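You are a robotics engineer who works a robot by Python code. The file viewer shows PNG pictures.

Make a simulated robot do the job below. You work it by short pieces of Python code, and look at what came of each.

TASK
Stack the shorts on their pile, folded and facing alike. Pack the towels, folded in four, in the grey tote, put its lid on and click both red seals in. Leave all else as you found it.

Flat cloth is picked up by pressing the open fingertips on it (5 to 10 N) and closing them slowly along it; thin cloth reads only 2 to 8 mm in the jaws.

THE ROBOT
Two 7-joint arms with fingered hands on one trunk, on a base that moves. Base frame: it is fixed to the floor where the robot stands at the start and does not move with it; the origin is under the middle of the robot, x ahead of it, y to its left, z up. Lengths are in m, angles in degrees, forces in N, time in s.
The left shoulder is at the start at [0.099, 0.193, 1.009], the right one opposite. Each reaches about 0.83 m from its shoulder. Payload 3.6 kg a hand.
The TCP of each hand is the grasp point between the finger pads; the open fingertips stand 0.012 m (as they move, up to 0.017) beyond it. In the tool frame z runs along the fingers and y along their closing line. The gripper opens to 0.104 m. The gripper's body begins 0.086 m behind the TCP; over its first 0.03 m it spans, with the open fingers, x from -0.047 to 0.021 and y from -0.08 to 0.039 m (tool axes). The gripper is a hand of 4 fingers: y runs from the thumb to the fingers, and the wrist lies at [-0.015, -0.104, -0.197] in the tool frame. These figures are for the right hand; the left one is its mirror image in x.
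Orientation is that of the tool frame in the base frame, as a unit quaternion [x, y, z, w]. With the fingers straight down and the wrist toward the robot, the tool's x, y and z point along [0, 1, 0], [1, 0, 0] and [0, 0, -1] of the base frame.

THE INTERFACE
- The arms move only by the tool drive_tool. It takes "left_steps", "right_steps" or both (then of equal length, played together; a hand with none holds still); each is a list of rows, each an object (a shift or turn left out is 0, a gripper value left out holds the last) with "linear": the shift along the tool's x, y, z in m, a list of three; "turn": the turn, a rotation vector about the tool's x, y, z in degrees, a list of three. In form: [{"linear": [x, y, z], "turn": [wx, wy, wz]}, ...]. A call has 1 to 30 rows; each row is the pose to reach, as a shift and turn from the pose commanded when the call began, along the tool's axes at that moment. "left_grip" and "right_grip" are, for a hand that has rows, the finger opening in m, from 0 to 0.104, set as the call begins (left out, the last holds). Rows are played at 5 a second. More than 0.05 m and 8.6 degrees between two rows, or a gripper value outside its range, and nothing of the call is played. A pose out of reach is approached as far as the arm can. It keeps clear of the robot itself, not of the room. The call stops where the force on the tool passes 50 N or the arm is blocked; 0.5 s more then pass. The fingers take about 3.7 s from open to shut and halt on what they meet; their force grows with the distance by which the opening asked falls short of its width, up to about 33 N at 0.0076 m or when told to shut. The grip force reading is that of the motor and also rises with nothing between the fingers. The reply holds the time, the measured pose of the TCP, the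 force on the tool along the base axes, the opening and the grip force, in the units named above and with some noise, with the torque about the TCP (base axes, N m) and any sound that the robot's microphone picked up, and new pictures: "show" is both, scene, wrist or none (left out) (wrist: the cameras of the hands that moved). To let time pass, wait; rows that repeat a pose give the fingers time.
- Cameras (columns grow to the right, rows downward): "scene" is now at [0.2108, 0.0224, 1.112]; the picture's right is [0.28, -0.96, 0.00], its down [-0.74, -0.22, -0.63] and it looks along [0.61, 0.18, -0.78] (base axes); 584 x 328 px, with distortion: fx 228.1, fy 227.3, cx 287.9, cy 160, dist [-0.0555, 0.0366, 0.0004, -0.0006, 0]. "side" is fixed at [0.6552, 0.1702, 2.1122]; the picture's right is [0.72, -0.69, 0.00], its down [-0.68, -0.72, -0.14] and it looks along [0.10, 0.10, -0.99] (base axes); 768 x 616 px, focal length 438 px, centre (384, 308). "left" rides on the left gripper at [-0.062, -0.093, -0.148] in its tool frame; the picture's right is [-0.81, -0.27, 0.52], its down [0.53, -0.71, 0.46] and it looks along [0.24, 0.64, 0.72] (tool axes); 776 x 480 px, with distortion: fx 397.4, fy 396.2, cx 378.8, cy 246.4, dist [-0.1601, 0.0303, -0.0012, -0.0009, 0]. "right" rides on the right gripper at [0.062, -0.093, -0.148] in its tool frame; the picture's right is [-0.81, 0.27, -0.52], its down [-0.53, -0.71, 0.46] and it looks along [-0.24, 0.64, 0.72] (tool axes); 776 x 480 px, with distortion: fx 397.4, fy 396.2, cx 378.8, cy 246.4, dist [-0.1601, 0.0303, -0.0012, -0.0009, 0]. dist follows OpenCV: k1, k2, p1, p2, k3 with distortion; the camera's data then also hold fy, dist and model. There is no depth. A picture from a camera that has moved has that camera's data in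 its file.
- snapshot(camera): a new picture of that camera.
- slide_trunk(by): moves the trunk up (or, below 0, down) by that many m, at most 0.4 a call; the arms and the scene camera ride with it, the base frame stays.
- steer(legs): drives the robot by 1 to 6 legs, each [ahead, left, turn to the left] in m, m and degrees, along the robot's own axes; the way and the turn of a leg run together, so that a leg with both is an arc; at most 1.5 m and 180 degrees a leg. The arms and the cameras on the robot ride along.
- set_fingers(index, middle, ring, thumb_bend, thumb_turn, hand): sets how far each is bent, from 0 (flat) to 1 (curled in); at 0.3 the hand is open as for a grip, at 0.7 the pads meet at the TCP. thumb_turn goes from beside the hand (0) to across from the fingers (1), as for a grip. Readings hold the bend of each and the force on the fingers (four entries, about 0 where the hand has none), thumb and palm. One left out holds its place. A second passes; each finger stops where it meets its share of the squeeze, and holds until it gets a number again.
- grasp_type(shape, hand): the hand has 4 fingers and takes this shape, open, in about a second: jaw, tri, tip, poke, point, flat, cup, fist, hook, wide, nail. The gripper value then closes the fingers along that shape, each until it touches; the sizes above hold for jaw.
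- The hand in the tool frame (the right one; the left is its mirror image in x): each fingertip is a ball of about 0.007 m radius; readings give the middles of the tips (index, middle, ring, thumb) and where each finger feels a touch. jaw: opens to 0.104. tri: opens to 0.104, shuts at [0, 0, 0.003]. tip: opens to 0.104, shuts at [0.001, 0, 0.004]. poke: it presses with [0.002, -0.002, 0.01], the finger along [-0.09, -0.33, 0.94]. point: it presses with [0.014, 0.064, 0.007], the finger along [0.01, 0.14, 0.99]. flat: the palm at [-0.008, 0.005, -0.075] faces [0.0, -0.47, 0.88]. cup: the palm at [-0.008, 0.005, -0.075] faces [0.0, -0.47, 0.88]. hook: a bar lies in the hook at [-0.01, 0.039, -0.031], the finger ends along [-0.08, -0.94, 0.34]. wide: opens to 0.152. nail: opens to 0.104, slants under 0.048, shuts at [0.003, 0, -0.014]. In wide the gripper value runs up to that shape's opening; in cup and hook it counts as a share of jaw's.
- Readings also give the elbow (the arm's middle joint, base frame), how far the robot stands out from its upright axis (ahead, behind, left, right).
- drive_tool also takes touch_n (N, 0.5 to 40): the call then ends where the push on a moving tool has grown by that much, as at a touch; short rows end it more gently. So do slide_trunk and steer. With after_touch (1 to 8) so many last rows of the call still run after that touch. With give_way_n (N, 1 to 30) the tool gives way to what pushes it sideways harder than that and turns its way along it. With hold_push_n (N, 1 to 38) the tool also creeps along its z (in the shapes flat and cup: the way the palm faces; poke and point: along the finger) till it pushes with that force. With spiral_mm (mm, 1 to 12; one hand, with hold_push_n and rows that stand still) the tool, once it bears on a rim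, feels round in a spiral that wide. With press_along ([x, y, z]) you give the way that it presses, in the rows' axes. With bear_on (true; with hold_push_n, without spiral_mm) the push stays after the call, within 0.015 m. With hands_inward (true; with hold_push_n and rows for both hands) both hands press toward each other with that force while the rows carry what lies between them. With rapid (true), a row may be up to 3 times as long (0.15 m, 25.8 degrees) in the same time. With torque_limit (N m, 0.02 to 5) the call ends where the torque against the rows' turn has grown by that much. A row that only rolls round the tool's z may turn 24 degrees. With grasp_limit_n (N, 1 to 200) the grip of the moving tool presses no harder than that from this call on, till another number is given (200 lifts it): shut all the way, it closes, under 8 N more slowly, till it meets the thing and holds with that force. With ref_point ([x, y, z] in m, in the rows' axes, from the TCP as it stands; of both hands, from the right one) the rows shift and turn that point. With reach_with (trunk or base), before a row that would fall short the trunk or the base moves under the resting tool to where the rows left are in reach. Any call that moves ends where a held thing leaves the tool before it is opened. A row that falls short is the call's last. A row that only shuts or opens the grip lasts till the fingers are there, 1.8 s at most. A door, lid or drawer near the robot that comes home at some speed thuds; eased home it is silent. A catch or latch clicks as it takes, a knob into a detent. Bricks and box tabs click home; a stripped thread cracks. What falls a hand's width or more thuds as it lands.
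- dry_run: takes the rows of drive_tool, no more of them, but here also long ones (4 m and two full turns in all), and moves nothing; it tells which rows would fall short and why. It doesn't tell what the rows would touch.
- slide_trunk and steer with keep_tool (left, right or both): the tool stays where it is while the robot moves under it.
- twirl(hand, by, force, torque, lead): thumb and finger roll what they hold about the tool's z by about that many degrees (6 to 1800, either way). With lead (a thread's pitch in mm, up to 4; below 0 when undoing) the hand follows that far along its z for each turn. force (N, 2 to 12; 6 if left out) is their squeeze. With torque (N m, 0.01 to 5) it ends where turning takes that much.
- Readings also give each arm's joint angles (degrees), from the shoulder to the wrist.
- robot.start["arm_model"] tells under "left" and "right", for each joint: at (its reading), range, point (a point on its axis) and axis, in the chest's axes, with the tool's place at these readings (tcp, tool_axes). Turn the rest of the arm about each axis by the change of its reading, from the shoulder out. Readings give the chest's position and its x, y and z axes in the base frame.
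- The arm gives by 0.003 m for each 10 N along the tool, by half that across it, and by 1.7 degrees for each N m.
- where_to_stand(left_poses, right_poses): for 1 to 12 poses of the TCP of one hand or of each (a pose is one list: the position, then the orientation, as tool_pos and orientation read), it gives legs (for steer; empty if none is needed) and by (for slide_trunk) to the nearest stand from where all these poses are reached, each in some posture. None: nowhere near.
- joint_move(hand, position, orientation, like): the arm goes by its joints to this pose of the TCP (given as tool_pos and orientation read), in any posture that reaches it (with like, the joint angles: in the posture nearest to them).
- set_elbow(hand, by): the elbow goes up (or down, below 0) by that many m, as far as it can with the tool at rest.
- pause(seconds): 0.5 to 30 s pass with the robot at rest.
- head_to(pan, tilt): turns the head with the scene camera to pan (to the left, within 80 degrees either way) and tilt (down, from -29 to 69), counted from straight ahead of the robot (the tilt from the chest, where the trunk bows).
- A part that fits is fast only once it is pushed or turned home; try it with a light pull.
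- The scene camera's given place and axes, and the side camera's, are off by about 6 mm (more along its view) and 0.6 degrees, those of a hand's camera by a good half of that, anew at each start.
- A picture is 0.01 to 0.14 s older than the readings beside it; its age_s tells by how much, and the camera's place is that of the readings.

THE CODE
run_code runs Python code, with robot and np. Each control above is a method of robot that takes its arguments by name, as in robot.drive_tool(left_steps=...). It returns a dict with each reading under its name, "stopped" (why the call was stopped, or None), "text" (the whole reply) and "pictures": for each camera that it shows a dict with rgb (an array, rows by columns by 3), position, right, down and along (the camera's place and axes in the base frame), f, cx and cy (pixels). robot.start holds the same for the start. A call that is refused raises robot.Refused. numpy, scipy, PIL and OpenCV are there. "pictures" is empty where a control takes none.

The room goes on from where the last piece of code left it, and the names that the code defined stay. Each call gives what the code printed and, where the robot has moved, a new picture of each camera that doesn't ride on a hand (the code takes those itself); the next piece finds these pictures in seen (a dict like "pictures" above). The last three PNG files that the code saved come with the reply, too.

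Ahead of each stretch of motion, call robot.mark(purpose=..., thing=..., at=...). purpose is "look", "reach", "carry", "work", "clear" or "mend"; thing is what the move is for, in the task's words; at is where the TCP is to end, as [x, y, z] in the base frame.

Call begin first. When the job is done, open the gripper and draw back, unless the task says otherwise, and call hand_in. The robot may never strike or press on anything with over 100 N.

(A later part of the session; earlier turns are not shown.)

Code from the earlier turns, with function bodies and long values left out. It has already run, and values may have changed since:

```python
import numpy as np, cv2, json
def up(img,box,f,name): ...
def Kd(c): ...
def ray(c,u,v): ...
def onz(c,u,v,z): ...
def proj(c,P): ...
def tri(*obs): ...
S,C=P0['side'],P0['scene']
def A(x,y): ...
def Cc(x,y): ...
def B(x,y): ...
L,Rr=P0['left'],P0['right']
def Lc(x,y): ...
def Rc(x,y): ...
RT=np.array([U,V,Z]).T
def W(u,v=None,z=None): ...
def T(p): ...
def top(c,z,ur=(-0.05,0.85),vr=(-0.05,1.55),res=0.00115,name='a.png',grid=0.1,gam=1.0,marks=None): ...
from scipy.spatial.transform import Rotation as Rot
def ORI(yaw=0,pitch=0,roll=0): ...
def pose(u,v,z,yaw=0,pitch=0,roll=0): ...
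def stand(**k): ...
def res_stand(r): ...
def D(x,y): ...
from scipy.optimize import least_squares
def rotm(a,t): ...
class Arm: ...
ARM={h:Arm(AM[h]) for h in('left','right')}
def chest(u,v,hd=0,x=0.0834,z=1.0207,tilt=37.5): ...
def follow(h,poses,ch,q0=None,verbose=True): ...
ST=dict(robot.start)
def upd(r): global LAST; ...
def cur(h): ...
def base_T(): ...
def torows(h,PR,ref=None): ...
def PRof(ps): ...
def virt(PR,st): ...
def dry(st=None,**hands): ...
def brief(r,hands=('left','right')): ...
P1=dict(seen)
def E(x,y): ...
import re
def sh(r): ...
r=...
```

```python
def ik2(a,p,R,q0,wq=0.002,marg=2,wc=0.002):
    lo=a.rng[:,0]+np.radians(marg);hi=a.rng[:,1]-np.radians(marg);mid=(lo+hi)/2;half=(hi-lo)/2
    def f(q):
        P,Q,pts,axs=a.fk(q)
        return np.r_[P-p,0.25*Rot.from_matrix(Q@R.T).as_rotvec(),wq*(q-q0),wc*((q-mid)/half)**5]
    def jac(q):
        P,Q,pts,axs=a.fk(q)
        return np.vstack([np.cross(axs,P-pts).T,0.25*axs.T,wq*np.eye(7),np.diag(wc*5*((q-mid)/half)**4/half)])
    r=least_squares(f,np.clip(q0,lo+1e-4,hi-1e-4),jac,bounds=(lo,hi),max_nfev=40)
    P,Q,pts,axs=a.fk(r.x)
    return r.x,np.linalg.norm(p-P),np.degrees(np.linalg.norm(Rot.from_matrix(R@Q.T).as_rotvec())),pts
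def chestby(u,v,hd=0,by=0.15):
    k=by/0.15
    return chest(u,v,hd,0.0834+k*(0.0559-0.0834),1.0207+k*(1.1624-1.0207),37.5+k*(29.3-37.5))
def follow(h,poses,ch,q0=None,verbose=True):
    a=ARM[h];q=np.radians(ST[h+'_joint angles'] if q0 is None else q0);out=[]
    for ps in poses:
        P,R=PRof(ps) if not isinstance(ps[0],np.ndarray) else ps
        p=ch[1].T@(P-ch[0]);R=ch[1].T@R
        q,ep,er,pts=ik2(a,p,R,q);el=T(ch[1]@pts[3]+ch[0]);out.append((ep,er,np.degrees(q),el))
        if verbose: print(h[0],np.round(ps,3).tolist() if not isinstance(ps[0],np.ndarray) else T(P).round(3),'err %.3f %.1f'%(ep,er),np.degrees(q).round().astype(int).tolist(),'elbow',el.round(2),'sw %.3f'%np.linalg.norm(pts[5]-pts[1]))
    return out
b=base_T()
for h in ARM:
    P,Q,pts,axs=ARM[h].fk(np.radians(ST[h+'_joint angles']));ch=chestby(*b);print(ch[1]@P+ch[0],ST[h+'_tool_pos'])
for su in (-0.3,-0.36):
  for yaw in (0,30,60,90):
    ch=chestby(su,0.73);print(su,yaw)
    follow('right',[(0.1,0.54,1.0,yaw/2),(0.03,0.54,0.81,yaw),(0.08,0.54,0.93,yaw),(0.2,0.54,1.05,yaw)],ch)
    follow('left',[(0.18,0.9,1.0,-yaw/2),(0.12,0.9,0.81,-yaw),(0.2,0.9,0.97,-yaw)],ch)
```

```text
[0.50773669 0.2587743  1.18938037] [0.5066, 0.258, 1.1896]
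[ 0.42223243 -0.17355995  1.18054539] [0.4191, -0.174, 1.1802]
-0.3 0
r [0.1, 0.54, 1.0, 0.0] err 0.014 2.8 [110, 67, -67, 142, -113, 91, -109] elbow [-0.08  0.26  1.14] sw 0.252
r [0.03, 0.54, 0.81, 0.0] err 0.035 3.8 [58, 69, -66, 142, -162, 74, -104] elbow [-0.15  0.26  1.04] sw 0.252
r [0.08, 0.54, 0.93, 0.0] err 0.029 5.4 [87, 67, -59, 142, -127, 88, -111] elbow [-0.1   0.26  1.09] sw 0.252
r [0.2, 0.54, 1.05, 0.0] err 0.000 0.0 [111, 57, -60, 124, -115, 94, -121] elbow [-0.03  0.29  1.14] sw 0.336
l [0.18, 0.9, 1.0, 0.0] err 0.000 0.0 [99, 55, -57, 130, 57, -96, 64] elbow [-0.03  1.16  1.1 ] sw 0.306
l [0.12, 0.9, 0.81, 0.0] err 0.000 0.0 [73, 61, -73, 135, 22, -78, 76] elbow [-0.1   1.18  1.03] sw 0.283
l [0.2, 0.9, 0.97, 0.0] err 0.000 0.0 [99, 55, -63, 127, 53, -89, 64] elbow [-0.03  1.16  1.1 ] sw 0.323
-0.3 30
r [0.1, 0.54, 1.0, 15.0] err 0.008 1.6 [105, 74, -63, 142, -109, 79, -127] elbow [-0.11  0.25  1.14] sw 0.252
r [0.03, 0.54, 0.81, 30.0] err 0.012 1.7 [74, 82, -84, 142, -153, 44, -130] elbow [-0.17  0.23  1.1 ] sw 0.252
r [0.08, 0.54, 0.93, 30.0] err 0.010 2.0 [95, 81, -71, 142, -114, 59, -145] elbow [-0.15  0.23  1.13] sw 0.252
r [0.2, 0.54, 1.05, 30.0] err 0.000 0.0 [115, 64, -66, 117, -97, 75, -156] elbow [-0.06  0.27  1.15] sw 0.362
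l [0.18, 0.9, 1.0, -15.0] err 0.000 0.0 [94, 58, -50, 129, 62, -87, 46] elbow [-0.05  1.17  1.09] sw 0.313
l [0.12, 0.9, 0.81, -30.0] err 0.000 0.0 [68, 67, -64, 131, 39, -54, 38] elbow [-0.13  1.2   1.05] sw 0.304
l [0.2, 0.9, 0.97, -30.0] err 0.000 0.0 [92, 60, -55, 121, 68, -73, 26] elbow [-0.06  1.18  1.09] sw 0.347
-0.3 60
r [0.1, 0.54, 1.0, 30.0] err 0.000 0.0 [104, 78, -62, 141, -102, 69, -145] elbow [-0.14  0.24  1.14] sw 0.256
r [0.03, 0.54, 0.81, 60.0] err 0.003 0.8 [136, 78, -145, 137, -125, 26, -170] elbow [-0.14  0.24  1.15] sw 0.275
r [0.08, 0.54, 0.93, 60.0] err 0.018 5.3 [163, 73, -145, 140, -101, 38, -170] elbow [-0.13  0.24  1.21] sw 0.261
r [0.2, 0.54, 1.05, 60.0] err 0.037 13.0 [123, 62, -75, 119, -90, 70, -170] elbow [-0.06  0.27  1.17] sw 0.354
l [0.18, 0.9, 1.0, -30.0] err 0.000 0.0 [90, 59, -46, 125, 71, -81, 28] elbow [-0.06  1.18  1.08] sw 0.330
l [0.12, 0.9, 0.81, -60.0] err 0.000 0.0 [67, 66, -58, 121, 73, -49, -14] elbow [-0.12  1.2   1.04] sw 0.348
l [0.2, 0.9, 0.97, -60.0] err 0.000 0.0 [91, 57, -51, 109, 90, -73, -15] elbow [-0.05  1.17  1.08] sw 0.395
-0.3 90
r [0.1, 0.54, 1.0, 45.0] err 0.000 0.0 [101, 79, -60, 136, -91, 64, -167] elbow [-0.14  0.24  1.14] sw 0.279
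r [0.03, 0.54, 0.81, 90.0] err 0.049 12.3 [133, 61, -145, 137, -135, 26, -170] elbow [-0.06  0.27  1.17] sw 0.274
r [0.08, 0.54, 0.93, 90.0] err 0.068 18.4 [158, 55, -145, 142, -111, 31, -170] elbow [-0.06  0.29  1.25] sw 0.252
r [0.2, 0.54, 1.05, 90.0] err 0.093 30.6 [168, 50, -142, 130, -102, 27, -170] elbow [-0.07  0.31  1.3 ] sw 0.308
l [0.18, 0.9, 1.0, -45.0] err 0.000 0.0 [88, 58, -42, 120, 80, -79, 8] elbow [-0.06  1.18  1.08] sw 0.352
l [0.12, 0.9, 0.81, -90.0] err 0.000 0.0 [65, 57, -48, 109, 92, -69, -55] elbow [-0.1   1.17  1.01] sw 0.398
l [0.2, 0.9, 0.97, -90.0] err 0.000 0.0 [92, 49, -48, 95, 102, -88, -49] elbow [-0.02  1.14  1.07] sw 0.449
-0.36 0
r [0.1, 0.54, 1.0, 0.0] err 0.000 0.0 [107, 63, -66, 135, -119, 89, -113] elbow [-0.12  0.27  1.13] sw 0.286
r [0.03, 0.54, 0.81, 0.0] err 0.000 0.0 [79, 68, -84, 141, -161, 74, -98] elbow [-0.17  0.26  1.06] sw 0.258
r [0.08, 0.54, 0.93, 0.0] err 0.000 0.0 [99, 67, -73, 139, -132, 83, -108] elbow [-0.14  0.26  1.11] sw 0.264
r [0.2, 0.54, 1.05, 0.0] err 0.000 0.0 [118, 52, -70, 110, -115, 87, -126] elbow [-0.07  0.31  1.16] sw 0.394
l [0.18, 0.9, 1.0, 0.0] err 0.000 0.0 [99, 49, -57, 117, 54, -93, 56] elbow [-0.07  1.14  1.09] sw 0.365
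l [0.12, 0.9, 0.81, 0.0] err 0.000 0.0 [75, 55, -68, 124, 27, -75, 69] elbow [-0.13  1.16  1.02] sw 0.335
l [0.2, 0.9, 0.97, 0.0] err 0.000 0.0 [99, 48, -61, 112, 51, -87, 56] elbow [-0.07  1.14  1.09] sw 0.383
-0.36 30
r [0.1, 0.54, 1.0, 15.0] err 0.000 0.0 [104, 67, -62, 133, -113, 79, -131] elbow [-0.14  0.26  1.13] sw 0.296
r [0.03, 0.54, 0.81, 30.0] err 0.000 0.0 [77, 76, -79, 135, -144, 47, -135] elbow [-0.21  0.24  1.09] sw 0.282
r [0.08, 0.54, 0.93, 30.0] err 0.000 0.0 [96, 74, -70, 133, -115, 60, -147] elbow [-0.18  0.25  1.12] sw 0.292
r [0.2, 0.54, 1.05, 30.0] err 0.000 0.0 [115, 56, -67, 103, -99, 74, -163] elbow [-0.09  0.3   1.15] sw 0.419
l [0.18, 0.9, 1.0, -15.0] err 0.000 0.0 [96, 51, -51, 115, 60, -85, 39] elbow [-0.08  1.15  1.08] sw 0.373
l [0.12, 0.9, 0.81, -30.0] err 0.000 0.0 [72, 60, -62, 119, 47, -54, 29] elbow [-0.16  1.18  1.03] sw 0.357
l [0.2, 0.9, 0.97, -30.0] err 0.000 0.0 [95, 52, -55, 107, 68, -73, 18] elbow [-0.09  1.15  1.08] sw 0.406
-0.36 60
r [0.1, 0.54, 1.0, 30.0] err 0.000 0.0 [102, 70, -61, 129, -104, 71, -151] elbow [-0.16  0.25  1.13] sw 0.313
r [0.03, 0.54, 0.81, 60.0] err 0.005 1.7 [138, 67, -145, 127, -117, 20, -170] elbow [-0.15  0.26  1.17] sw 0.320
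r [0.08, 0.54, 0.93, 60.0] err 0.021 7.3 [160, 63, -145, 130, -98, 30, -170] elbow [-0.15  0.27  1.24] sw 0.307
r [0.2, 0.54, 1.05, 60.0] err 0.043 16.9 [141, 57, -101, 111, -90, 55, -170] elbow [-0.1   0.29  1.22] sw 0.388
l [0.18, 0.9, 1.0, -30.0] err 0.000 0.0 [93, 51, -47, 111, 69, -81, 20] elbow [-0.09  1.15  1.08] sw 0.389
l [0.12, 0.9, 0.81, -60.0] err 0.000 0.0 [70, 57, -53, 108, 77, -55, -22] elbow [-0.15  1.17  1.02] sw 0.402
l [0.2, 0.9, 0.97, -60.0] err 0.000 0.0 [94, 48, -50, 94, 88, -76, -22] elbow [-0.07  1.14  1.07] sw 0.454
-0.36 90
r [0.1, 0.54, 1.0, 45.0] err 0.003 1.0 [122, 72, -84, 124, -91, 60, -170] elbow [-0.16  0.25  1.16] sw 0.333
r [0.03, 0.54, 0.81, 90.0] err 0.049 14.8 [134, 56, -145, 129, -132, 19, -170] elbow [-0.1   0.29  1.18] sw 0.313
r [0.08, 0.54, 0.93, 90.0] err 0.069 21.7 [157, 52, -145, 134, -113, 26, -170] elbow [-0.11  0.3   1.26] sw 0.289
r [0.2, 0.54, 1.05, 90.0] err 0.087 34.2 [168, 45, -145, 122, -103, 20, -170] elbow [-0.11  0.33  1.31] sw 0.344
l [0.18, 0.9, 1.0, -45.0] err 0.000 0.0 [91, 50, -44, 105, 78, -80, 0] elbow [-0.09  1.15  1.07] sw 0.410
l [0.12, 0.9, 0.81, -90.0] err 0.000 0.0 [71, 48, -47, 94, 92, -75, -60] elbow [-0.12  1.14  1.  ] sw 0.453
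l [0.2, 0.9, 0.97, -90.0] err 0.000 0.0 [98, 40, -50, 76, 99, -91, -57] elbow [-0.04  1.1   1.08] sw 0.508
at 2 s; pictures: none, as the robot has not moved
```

```python
def leg_to(u,v,hd=0):
    b=base_T();d=np.array([u-b[0],v-b[1]]);a=np.radians(b[2]);d=np.array([[np.cos(a),np.sin(a)],[-np.sin(a),np.cos(a)]])@d
    t=np.radians(hd-b[2])
    if abs(t)>1e-4:
        M=np.array([[np.sin(t),-(1-np.cos(t))],[1-np.cos(t),np.sin(t)]])/t; d=np.linalg.solve(M,d)
    return [float(d[0]),float(d[1]),float(hd-b[2])]
def mark(purpose,thing,at=None):
    robot.mark(purpose=purpose,thing=thing,at=[round(float(x),4) for x in W(at[:3])])
mark('reach','shorts',(0.15,0.925,0.81))
lg=leg_to(-0.38,0.725,0);print(lg)
r=upd(robot.steer(legs=[lg]));brief(r);print(base_T(),ST['chest position'])
r=upd(robot.head_to(pan=0,tilt=51))
def snap(c): return robot.snapshot(camera=c)['pictures'][c]
P2={c:snap(c) for c in('scene','side','left','right')}
def save(c,name,f=1.7,gam=1.0,box=None):
    im=c['rgb'] if gam==1 else (255*(c['rgb']/255.)**gam).astype('u1')
    up(im,box or (0,0,im.shape[1],im.shape[0]),f,name)
save(P2['scene'],'a.png',2.4,0.8);save(P2['left'],'b.png',1.7,0.8);save(P2['right'],'c.png',1.7,0.8)
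```

```text
[0.030814688408365553, 0.633692578621105, -10.3]
t 8.5 stopped: None
left T [0.1288 0.9817 1.1905] F [-0.2 -0.   0.1] w 0.1037 gf 0.1 q [118, 51, -40, 105, 71, -113, 40] ff [0.1, 0.0, 0.0, 0.1, 0.1, 0.1]
right T [0.039  0.5504 1.1809] F [ 0.6  0.1 -0.4] w 0.1037 gf 0.1 q [128, 50, -49, 125, -95, 115, -113] ff [0.1, 0.0, 0.0, 0.0, 0.0, 0.0]
[-0.38107946  0.72727519 -0.6       ] [0.1429, 0.6181, 1.1624]
at 10 s; pictures: scene, side, a.png, b.png, c.png
```

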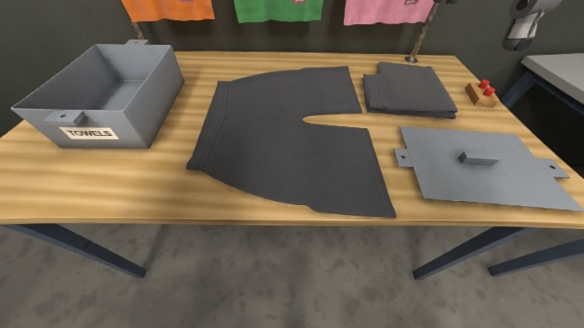

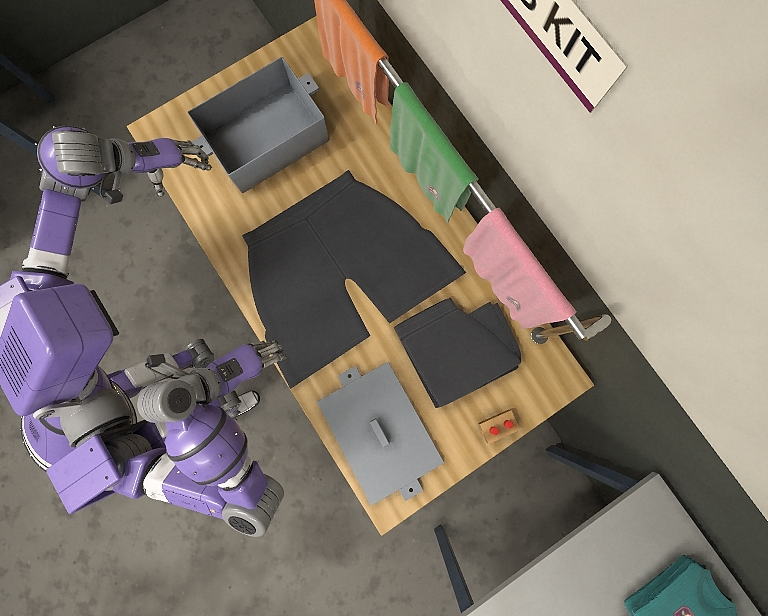

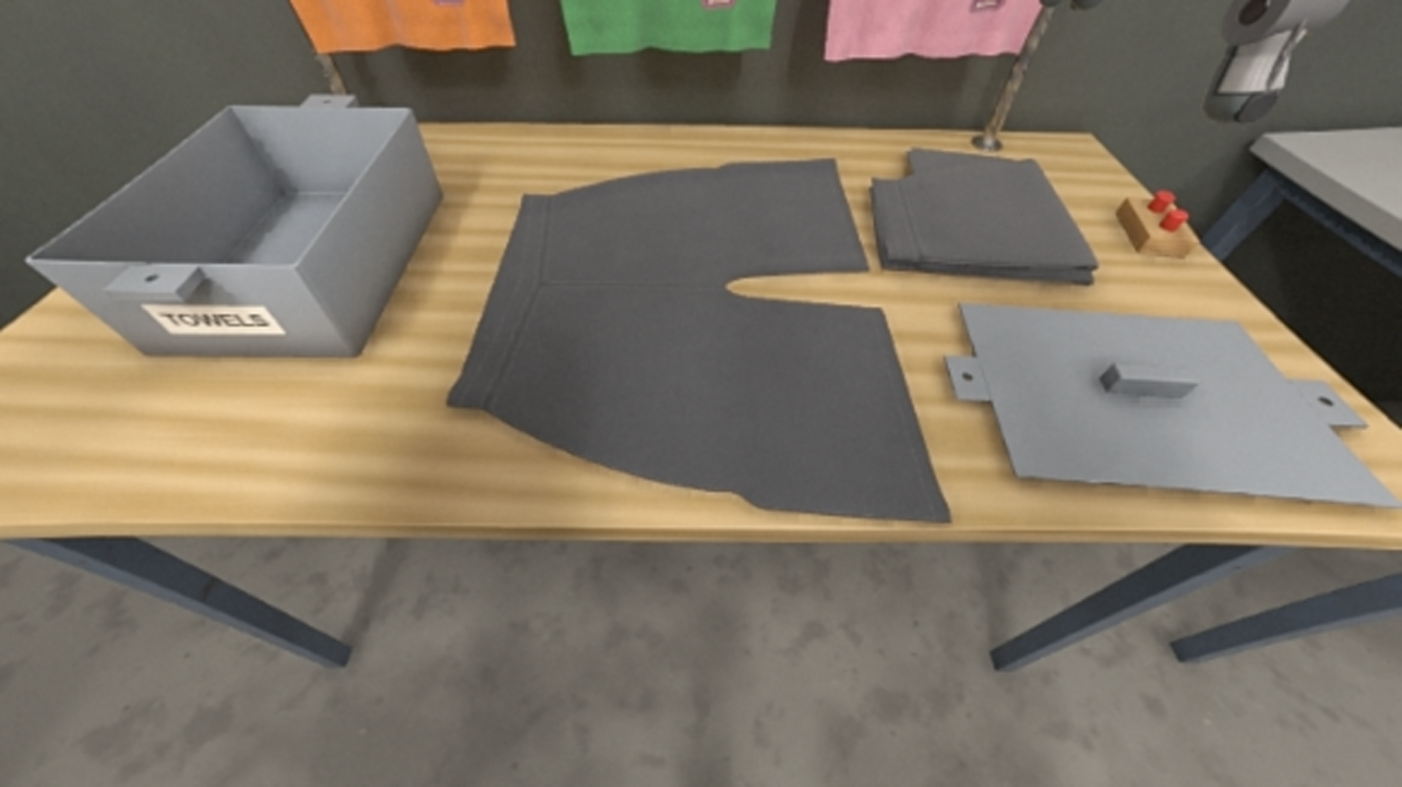

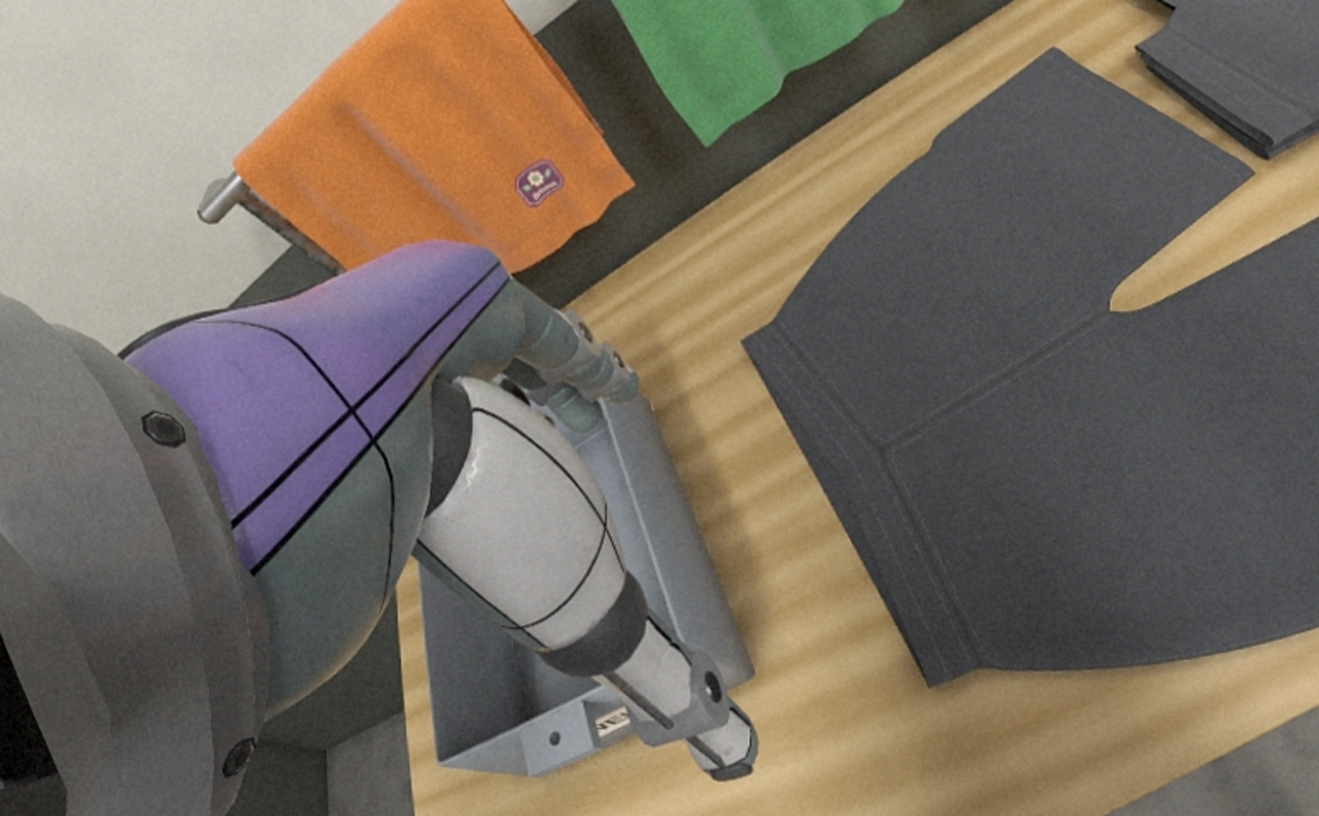

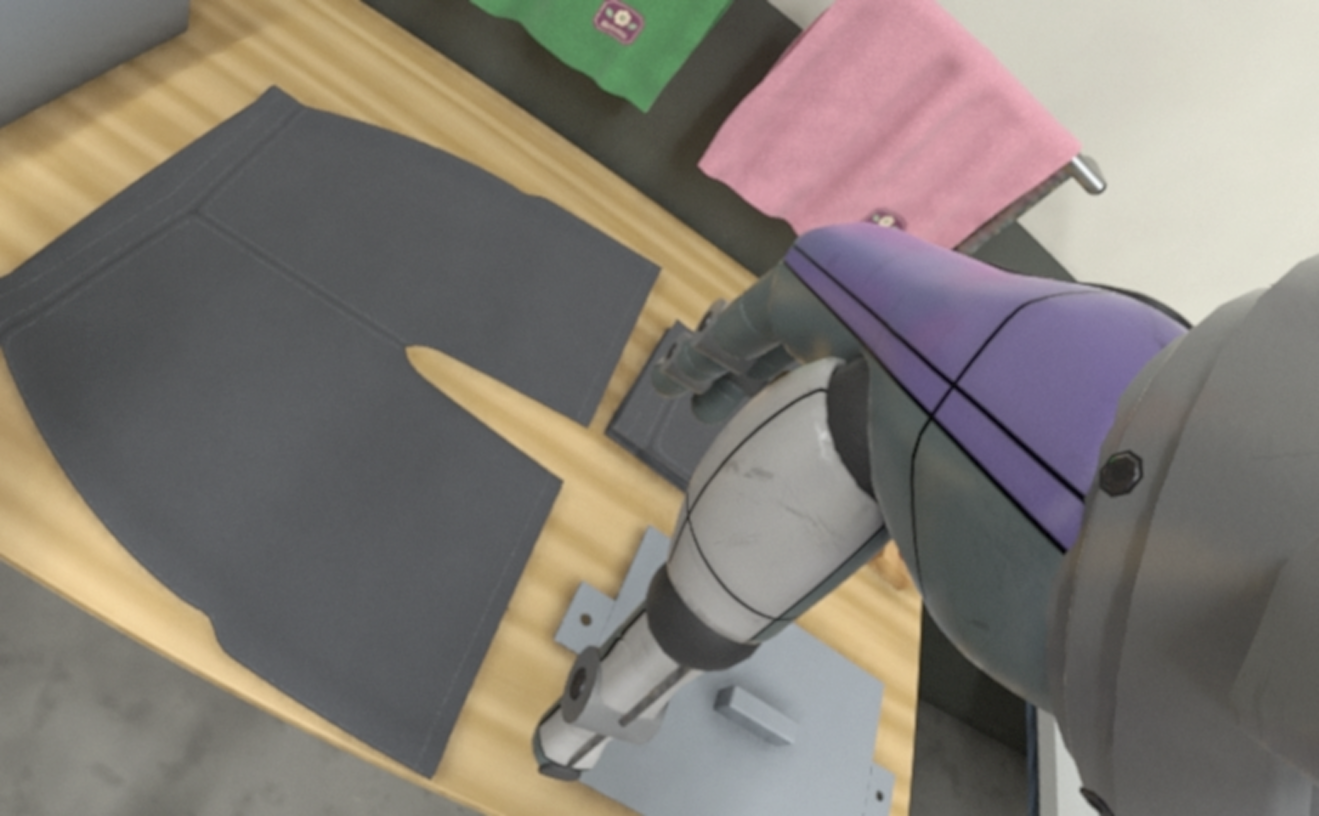

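```python
def mk(c,cam,stn,f,x0=0,y0=0):
    return lambda x,y:(c,cam,stn,x0+(x+.5)/f-.5,y0+(y+.5)/f-.5)
a_=mk(S,'side',0,3,220,150);b_=mk(S,'side',0,3,110,0);c0=mk(C,'scene',0,2.4);l0=mk(L,'left',0,1.7);r0=mk(Rr,'right',0,1.7)
c1=mk(P1['scene'],'scene',0,3);c2=mk(P2['scene'],'scene',1,2.4);l2=mk(P2['left'],'left',1,1.7);r2=mk(P2['right'],'right',1,1.7)
OBS={
'waist far':[a_(387,61),c0(409,26),c1(567,141),c2(525,194),l2(741,342),r2(275,86)],
'waist near':[a_(67,258),c1(324,274),c2(447,404),l2(930,687)],
'hem far o':[a_(738,367),c0(723,57),c1(903,181),c2(835,159),l2(1056,47),r2(661,268),l0(655,161)],
'hem far i':[a_(510,518),c2(869,270),l2(1255,174),r2(587,426),l0(702,364),r0(100,13)],
'hem near i':[a_(450,553),c0(586,171),c1(765,327),c2(883,308),r2(563,482),l0(720,435)],
'hem near o':[c0(385,333),c1(584,517),c2(950,521),r2(432,777)],
'seam':[a_(263,207),l2(885,448),r2(193,212),c2(541,285)],
'crotch':[a_(380,388),l2(1111,309),r2(406,348),c2(726,287)],
'lid hole l':[a_(388,678),c0(574,237),l0(845,542),r0(3,104),c1(758,411),c2(967,376),r2(585,619)],
'lid hole r':[a_(573,1020),c0(997,410),r0(394,521),c1(1156,595),c2(1326,401),r2(879,796)],
'lid c1':[a_(452,1064),c0(920,541),r0(197,652)],
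'lid c2':[a_(670,937),c0(1003,301),r0(500,387),c1(1172,482),c2(1240,323),r2(883,683)],
'lid c3':[a_(507,636),c0(665,185),r0(184,75),l0(836,372),c1(845,348),c2(960,303),r2(649,526)],
'lid c4':[a_(294,754),c0(497,326),l0(924,745),c1(691,510),c2(1016,475)],
'tote hole n':[b_(274,440),c1(145,99),c2(152,278),l2(555,739)],
'tote hole f':[b_(595,249),c2(328,101),c1(424,11)],
'rim nl':[b_(235,335),c1(94,69),c2(28,260),l2(438,763)],
'rim nr':[b_(357,524),c1(240,119),c2(297,266)],
'rim fr':[b_(642,353),c1(473,29),c2(412,108)],
'rim fl':[b_(517,172),c1(357,3),c2(229,106)],
'bot nr':[b_(400,578),c1(312,226),c2(359,356),l2(754,676),c0(158,86)],
'bot fr':[b_(657,420),c1(510,125),c2(443,196),c0(360,17),r2(189,29)],
'or logo':[b_(750,270),l0(152,288),l2(538,184)],
'or r':[b_(800,372),l0(235,288),l2(635,186),c2(515,45)],
'or l':[b_(640,170),c2(318,52)],
'gr l':[b_(841,445),l0(280,261),l2(707,147),c2(573,55),c1(633,7)],
'gr r':[a_(683,216),l0(453,114),r2(646,112),c2(770,48),c1(814,29)],
'gr logo':[a_(641,127),l0(347,108),r2(620,21)],
'pk l':[a_(730,300),l0(530,76),r2(698,165),c2(825,59),c1(873,53)],
'pk r':[a_(912,535),c2(1019,53),c1(1100,83)],
'tnr':[a_(484,1156),c0(1070,655),r0(310,805)],
'tfr':[a_(1123,705),c0(1095,101),r0(772,195),c1(1296,238),c2(1091,134)],
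'seal1':[a_(822,843),c0(1042,167),r0(631,246),c1(1218,337),c2(1178,215)],
'seal2':[a_(866,823),c0(1052,149),r0(661,230),c1(1232,314),c2(1165,196)],
'rail end r':[a_(1092,563),r2(1098,187)],
'pile w far':[a_(694,445),l0(690,178),c2(871,179),l2(1135,47),r2(679,320)],
'pile fold far':[a_(903,633),l0(938,0),r0(617,114),c2(1034,159),c1(1137,236)],
'pile fold near':[a_(651,767),l0(1063,178),r0(427,196),c2(1098,266),c1(1047,361)],
'pile w near':[a_(522,533),l0(712,334),c2(884,260),l2(1272,141)],
'handle1':[a_(448,812),l0(1089,431),r0(118,233),c1(892,463),c0(710,275)],
'handle2':[a_(470,802),r0(148,218),c1(905,452),c0(724,263)],
'handle3':[a_(488,891),l0(1256,410),r0(205,326),c1(978,500),c0(805,313)],
'handle4':[a_(506,883),l0(1238,379),r0(235,310),c1(990,484),c0(815,297)],
}
CAMS=['side','scene','left','right'];CAL={k:np.zeros(6) for k in CAMS}
def fixcam(c,d,st=None):
    R=np.array([c['right'],c['down'],c['along']]).T; R=Rot.from_matrix(R).as_matrix()
    p=np.array(c['position'])+R@d[:3];R=R@Rot.from_rotvec(d[3:]).as_matrix()
    if st is not None:
        ctr,e=st;Rz=Rot.from_euler('z',e[2]).as_matrix();p=ctr+Rz@(p-ctr)+np.r_[e[:2],0];R=Rz@R
    o=dict(c);o.update(position=p,right=R[:,0],down=R[:,1],along=R[:,2]);return o
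def runBA(OBS,ctrs,sb=(0.004,0.004,0.005),zt=None):
    names=list(OBS);X0=np.array([tri(*[(o[0],o[3],o[4]) for o in OBS[n]])[0] for n in names])
    groups={}
    for i,n in enumerate(names):
        for o in OBS[n]: groups.setdefault(id(o[0]),[o[0],o[1],o[2],[],[]]);g=groups[id(o[0])];g[3].append(i);g[4].append(o[3:5])
    ns=len(ctrs)
    def f(x):
        cal=x[:24].reshape(4,6);e=x[24:24+3*ns].reshape(ns,3);X=x[24+3*ns:].reshape(-1,3);res=[]
        for c,cam,stn,idx,uv in groups.values():
            cc=fixcam(c,cal[CAMS.index(cam)],(ctrs[stn-1],e[stn-1]) if stn>0 else None)
            res.append(((proj(cc,X[idx])-np.array(uv))/0.6).ravel())
        for i,k in enumerate(CAMS):
            sc=1 if i<2 else 0.55
            res.append(cal[i]/(np.array([.004,.004,.007,.007,.007,.007])*sc))
        res.append((e/np.array(sb)).ravel())
        zz=X[[names.index(n) for n in('tnr','tfr','bot nr','bot fr')],2];res.append((zz-(zz.mean() if zt is None else zt))/0.001)
        zz=X[[names.index(n) for n in('lid c1','lid c2','lid c3','lid c4','lid hole l','lid hole r')],2];res.append((zz-zz.mean())/0.0005)
        zz=X[[names.index(n) for n in('rim nl','rim nr','rim fr','rim fl')],2];res.append((zz-zz.mean())/0.0005)
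        return np.concatenate(res)
    r=least_squares(f,np.r_[np.zeros(24+3*ns),X0.ravel()],loss='soft_l1',f_scale=1.5,x_scale=0.005)
    x=r.x;print('rms',np.sqrt(np.mean(r.fun**2)))
    return {k:x[6*i:6*i+6] for i,k in enumerate(CAMS)},x[24:24+3*ns].reshape(ns,3),dict(zip(names,x[24+3*ns:].reshape(-1,3)))
CAL,EB,PT=runBA(OBS,[W(-0.381,0.727,0)])
for k,v in CAL.items(): print(k,(v[:3]*1000).round(1),np.degrees(v[3:]).round(2))
print(EB)
for k,v in PT.items(): print(k,T(v).round(4))
```

```text
rms 4.127801225784303
side [ 2.4 -1.  -8.1] [ 0.18 -0.01  0.46]
scene [-2.2  3.3  6.9] [ 0.04  0.62 -0.39]
left [-0.2  3.3 -3.8] [-0.14 -0.   -0.11]
right [ 1.5  1.2 -1.6] [-0.2  -0.37  0.24]
[[-0.0012447   0.00159705  0.00067984]]
waist far [0.5216 0.9678 0.8065]
waist near [0.1312 0.9701 0.8119]
hem far o [0.636  0.4873 0.8052]
hem far i [0.357  0.4914 0.7983]
hem near i [0.2857 0.4907 0.8008]
hem near o [0.0072 0.4928 0.8044]
seam [0.3238 0.9071 0.8046]
crotch [0.3245 0.6791 0.7996]
lid hole l [0.1711 0.4261 0.8096]
lid hole r [0.1388 0.0606 0.8099]
lid c1 [0.0216 0.09   0.8095]
lid c2 [0.2596 0.069  0.8097]
lid c3 [0.2875 0.3962 0.8095]
lid c4 [0.0502 0.4171 0.8094]
tote hole n [0.1843 1.2117 0.9284]
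tote hole f [0.5503 1.2087 0.9285]
rim nl [0.2073 1.3291 0.9279]
rim nr [0.2054 1.0931 0.9277]
rim fr [0.5287 1.09   0.928 ]
rim fl [0.5313 1.3256 0.9278]
bot nr [0.2054 1.0949 0.7992]
bot fr [0.5305 1.0918 0.7994]
or logo [0.6291 1.0386 1.0363]
or r [0.6323 0.9662 0.969 ]
or l [0.6234 1.2335 0.9619]
gr l [0.6254 0.8863 0.9606]
gr r [0.6312 0.6149 0.9701]
gr logo [0.6268 0.6867 1.0378]
pk l [0.6283 0.5332 0.9571]
pk r [0.6297 0.2655 0.9702]
tnr [-0.0014  0.0023  0.7984]
tfr [ 0.757  -0.0032  0.7979]
seal1 [0.4258 0.0682 0.8464]
seal2 [0.4712 0.0601 0.8459]
rail end r [0.6406 0.2051 1.2206]
pile w far [0.5515 0.4498 0.8205]
pile fold far [0.6115 0.1767 0.8222]
pile fold near [0.3419 0.2061 0.8247]
pile w near [0.3617 0.4713 0.8188]
handle1 [0.1536 0.2871 0.8306]
handle2 [0.1694 0.2829 0.834 ]
handle3 [0.1423 0.2062 0.8364]
handle4 [0.1611 0.2042 0.8365]
at 10 s; pictures: none, as the robot has not moved
```

```python
ctrs=[W(-0.381,0.727,0)]
for n in OBS:
    keep=[]
    for o in OBS[n]:
        cc=fixcam(o[0],CAL[o[1]],(ctrs[0],EB[0]) if o[2] else None);e=proj(cc,PT[n])[0]-o[3:5]
        if np.linalg.norm(e)>2.5: print(n,o[1],o[2],e.round(1))
        if np.linalg.norm(e)<4: keep.append(o)
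    OBS[n]=keep
OBS={k:v for k,v in OBS.items() if len(v)>=2}
CAL,EB,PT=runBA(OBS,ctrs)
for k,v in CAL.items(): print(k,(v[:3]*1000).round(1),np.degrees(v[3:]).round(2))
print(EB)
for k in('waist far','waist near','hem far o','hem near o','crotch','tnr','tote hole n','tote hole f'): print(k,T(PT[k]).round(4))
def snap(c): return fixcam(robot.snapshot(camera=c)['pictures'][c],CAL[c])
from scipy.interpolate import PchipInterpolator,CubicSpline
from scipy.spatial.transform import RotationSpline
def plan(hands,v=0.2,w=35,nmin=2,n=None,ease=0.35,starts=None):
    """smooth path through waypoints (table frame u,v,z,yaw,pitch,roll); same number of waypoints for each hand"""
    K={h:[cur(h) if starts is None else starts[h]]+[PRof(p) if not isinstance(p[0],np.ndarray) else p for p in pl] for h,pl in hands.items()}
    m=len(next(iter(K.values())))
    d=[max(max(np.linalg.norm(k[i+1][0]-k[i][0])/v,np.degrees(Rot.from_matrix(k[i][1].T@k[i+1][1]).magnitude())/w) for k in K.values())+1e-3 for i in range(m-1)]
    t=np.r_[0,np.cumsum(d)];N=n or max(nmin,int(np.ceil(t[-1]/0.2*(1+ease*0.5))))
    x=np.arange(1,N+1)/N;sx=(x-ease*np.sin(2*np.pi*x)/(2*np.pi)*1.0)*t[-1];sx[-1]=t[-1]
    out={}
    for h,k in K.items():
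        ps=PchipInterpolator(t,np.array([T(a[0]) for a in k]))(sx)
        Rm=k[len(k)//2][1];rv=PchipInterpolator(t,np.array([Rot.from_matrix(Rm.T@a[1]).as_rotvec() for a in k]))(sx)
        out[h]=[(W(p),Rm@Rot.from_rotvec(q).as_matrix()) for p,q in zip(ps,rv)]
    return out
def run(PL,grip=None,dry_=False,st=None,**kw):
    k={h+'_steps':torows(h,PR if st is None else virt(PR,st)) for h,PR in PL.items()}
    if dry_: return sh(robot.dry_run(**k))
    for h,g in (grip or {}).items(): k[h+'_grip']=g
    r=upd(robot.drive_tool(**k,**kw));brief(r,list(PL));return r
pl=plan(dict(left=[(0.155,0.935,0.95,-8),(0.165,0.93,0.86,-8)],right=[(0.045,0.535,0.95,0),(0.045,0.53,0.86,0)]))
print(len(pl['left']),run(pl,dry_=True))
pl=plan(dict(left=[(0.155,0.935,0.95,-8),(0.165,0.93,0.81,-8)],right=[(0.045,0.535,0.95,10),(0.045,0.53,0.81,10)]))
print(len(pl['left']),run(pl,dry_=True))
```

```text
hem far i right 0 [ 45.4 -10.8]
pile fold near side 0 [3.5 0.4]
handle1 left 0 [ 1.3 17.9]
rms 0.8382660373156825
side [ 2.4 -1.3 -8.3] [ 0.15 -0.02  0.47]
scene [-2.2  3.5  6.6] [ 0.04  0.62 -0.38]
left [-0.3  3.2 -3.9] [-0.16  0.02 -0.11]
right [ 1.3  1.5 -2.1] [-0.2  -0.36  0.2 ]
[[-0.00108505  0.00133093  0.00056499]]
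waist far [0.5212 0.9674 0.8067]
waist near [0.1312 0.9698 0.8122]
hem far o [0.6356 0.487  0.8054]
hem near o [0.0069 0.4925 0.8046]
crotch [0.3242 0.6788 0.7998]
tnr [-0.0019  0.0022  0.7986]
tote hole n [0.1843 1.2113 0.9287]
tote hole f [0.5499 1.2081 0.9288]
10 every row is in reach
12 every row is in reach
at 10 s; pictures: scene, side
```

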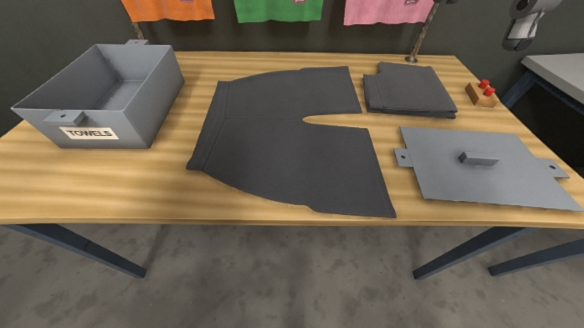

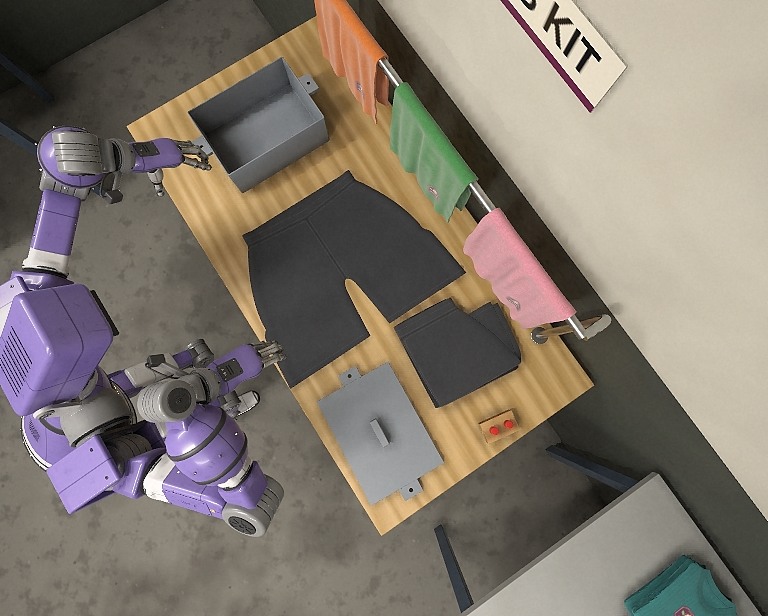

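```python
mark('reach','shorts',(0.171,0.93,0.812))
pl=plan(dict(left=[(0.162,0.94,0.95,-5),(0.171,0.93,0.836,-6)],right=[(0.05,0.533,0.95,0),(0.051,0.53,0.833,0)]),v=0.22)
r=run(pl,grip=dict(left=0.05,right=0.05))
print(ST['left_fingertips'],ST['right_fingertips'])
P3={c:snap(c) for c in('left','right')}
save(P3['left'],'a.png',1.5,0.8);save(P3['right'],'b.png',1.5,0.8)
def tips(h):
    p,R=cur(h);return T(p+np.array(ST[h+'_fingertips'])@R.T).round(4)
print(tips('left'),tips('right'))
```

```text
t 12.2 stopped: None
left T [0.1706 0.9302 0.8355] F [-0.   0.2  0.1] w 0.0497 gf 0.0 q [79, 54, -62, 110, 40, -66, 49] ff [0.0, 0.0, 0.0, 0.1, 0.0, 0.1]
right T [0.05   0.5297 0.8322] F [ 0.1  0.2 -0.2] w 0.0493 gf 0.1 q [88, 67, -84, 136, -151, 72, -103] ff [0.0, 0.0, 0.0, 0.0, 0.0, 0.0]
    left joints allow a turn about the tool's z of: [190.0, -140.0] | right joints allow a turn about the tool's z of: [300.0, -40.0]
[[-0.0056, 0.0327, 0.0034], [0.0107, 0.032, 0.0033], [0.0271, 0.0334, -0.0003], [-0.0002, -0.032, 0.0028]] [[0.0061, 0.0316, 0.0036], [-0.0108, 0.0316, 0.0046], [-0.027, 0.034, 0.0002], [0.0005, -0.0329, 0.0027]]
[[0.2025 0.9212 0.832 ]
 [0.2035 0.9375 0.8321]
 [0.2066 0.9537 0.8357]
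 [0.1387 0.9332 0.8328]] [[0.0816 0.5359 0.8286]
 [0.0816 0.519  0.8276]
 [0.084  0.5028 0.832 ]
 [0.0171 0.5302 0.8295]]
at 12 s; pictures: scene, side, a.png, b.png
```

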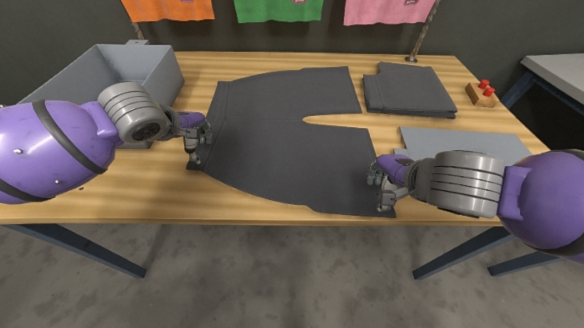

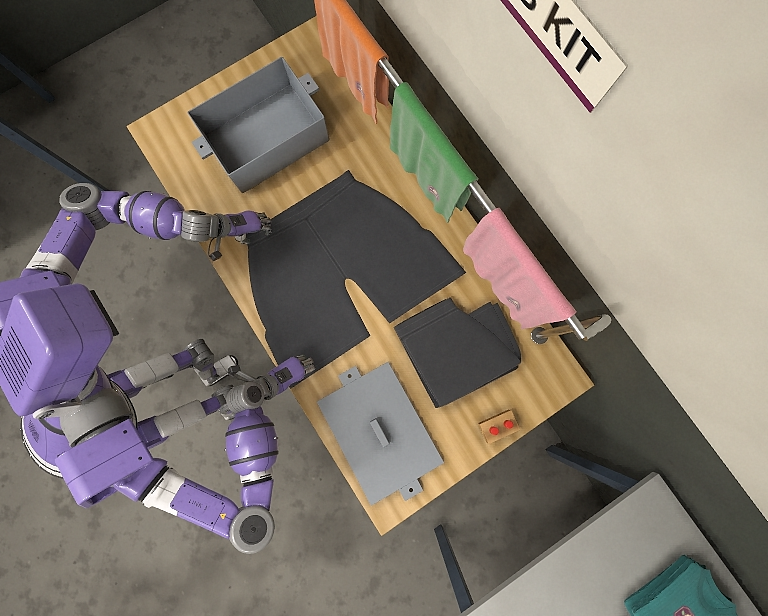

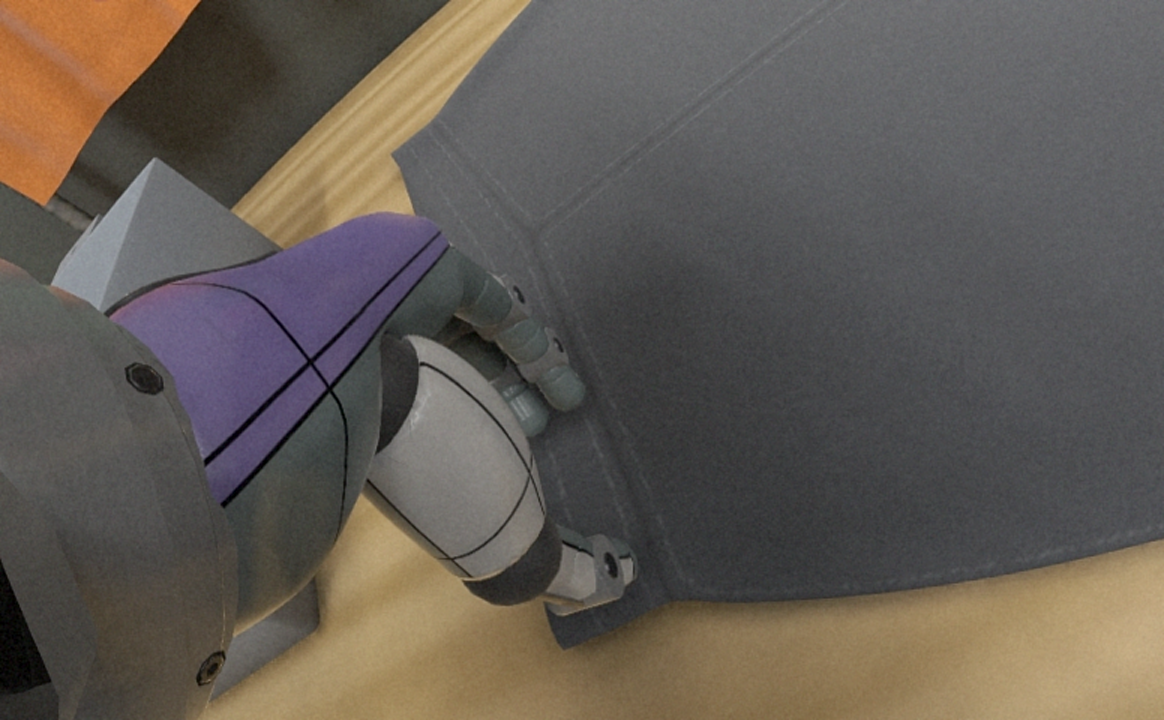

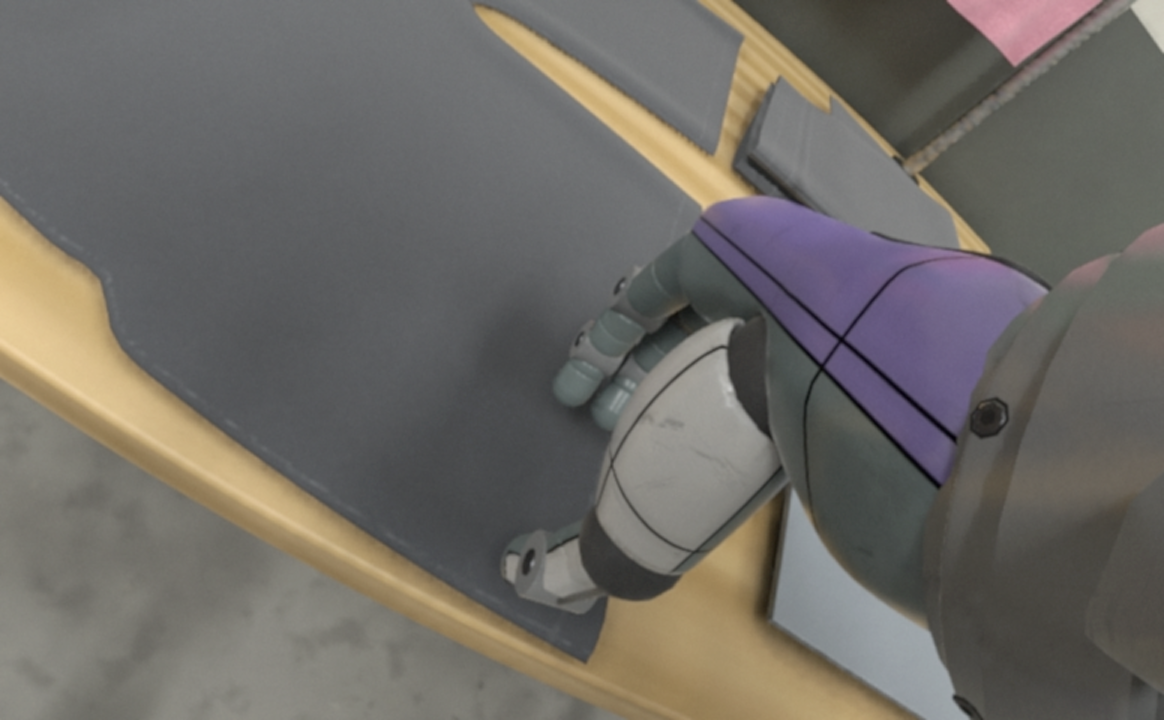

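```python
def px(c,x,y,f,z): return T(onz(c,(x+.5)/f-.5,(y+.5)/f-.5,z)).round(4)
print(px(P3['left'],562,649,1.5,0.807),px(P3['left'],668,601,1.5,0.804),px(P3['right'],587,661,1.5,0.803),px(P3['right'],500,615,1.5,0.803))
def still(n,d=(0,0,0)): return [dict(linear=[float(x)*(i+1)/n for x in d],turn=[0,0,0]) for i in range(n)]
mark('work','shorts',(0.171,0.93,0.812))
r=upd(robot.drive_tool(left_steps=still(7),right_steps=still(7),hold_push_n=6));brief(r)
print(tips('left'),tips('right'))
```

```text
[0.1332 0.971  0.807 ] [0.1292 0.932  0.804 ] [0.008  0.4893 0.803 ] [0.0094 0.5238 0.803 ]
t 13.9 stopped: None
left T [0.1707 0.9299 0.8184] F [-0.   0.2  0.2] w 0.0497 gf 0.0 q [78, 54, -62, 108, 38, -64, 49] ff [0.1, 0.0, 0.0, 0.0, 0.1, 0.0]
right T [0.0503 0.5303 0.8156] F [0.2 0.4 0. ] w 0.0493 gf 0.1 q [86, 66, -85, 134, -154, 70, -102] ff [0.0, 0.0, 0.0, 0.0, 0.0, 0.1]
    left joints allow a turn about the tool's z of: [190.0, -140.0] | right joints allow a turn about the tool's z of: [300.0, -40.0]
[[0.2027 0.921  0.8149]
 [0.2036 0.9373 0.815 ]
 [0.2067 0.9534 0.8187]
 [0.1389 0.9329 0.8157]] [[0.0819 0.5365 0.812 ]
 [0.0819 0.5196 0.811 ]
 [0.0843 0.5033 0.8153]
 [0.0174 0.5307 0.8129]]
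at 14 s; pictures: scene, side
```

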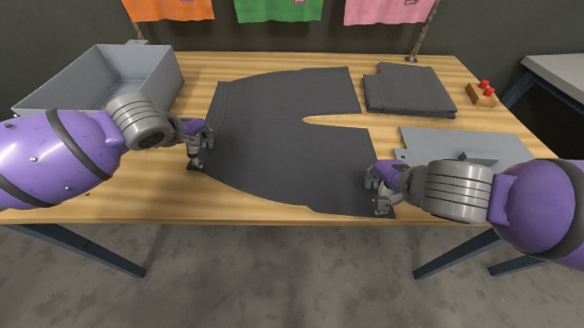

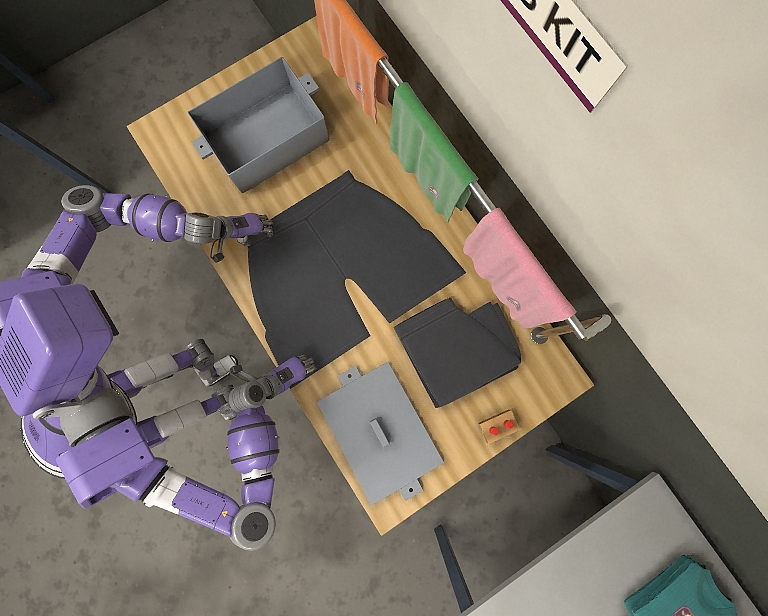

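```python
r=upd(robot.drive_tool(left_steps=still(7),right_steps=still(7),hold_push_n=6));brief(r)
print(tips('left'),tips('right'))
P3={c:snap(c) for c in('left','right')}
save(P3['left'],'a.png',2.5,0.7,(250,180,560,480));save(P3['right'],'b.png',2.5,0.7,(250,180,560,480))
```

```text
t 15.8 stopped: None
left T [0.1712 0.9297 0.814 ] F [-0.4  1.   8.1] w 0.0488 gf 0.1 q [77, 53, -62, 108, 38, -64, 50] ff [0.0, 0.0, 0.0, 0.0, 0.0, 0.0]
right T [0.0503 0.5301 0.8133] F [-0.3  0.6  4.8] w 0.0506 gf 0.1 q [85, 66, -85, 134, -155, 70, -102] ff [0.1, 0.1, 0.1, 0.1, 0.0, 0.0]
    left joints allow a turn about the tool's z of: [180.0, -140.0] | right joints allow a turn about the tool's z of: [300.0, -40.0]
[[0.2017 0.9202 0.81  ]
 [0.2032 0.937  0.8104]
 [0.2071 0.9534 0.8144]
 [0.1382 0.933  0.8108]] [[0.0823 0.5358 0.8084]
 [0.082  0.5194 0.8088]
 [0.0844 0.5031 0.8132]
 [0.0174 0.5305 0.8105]]
at 16 s; pictures: scene, side, a.png, b.png
```

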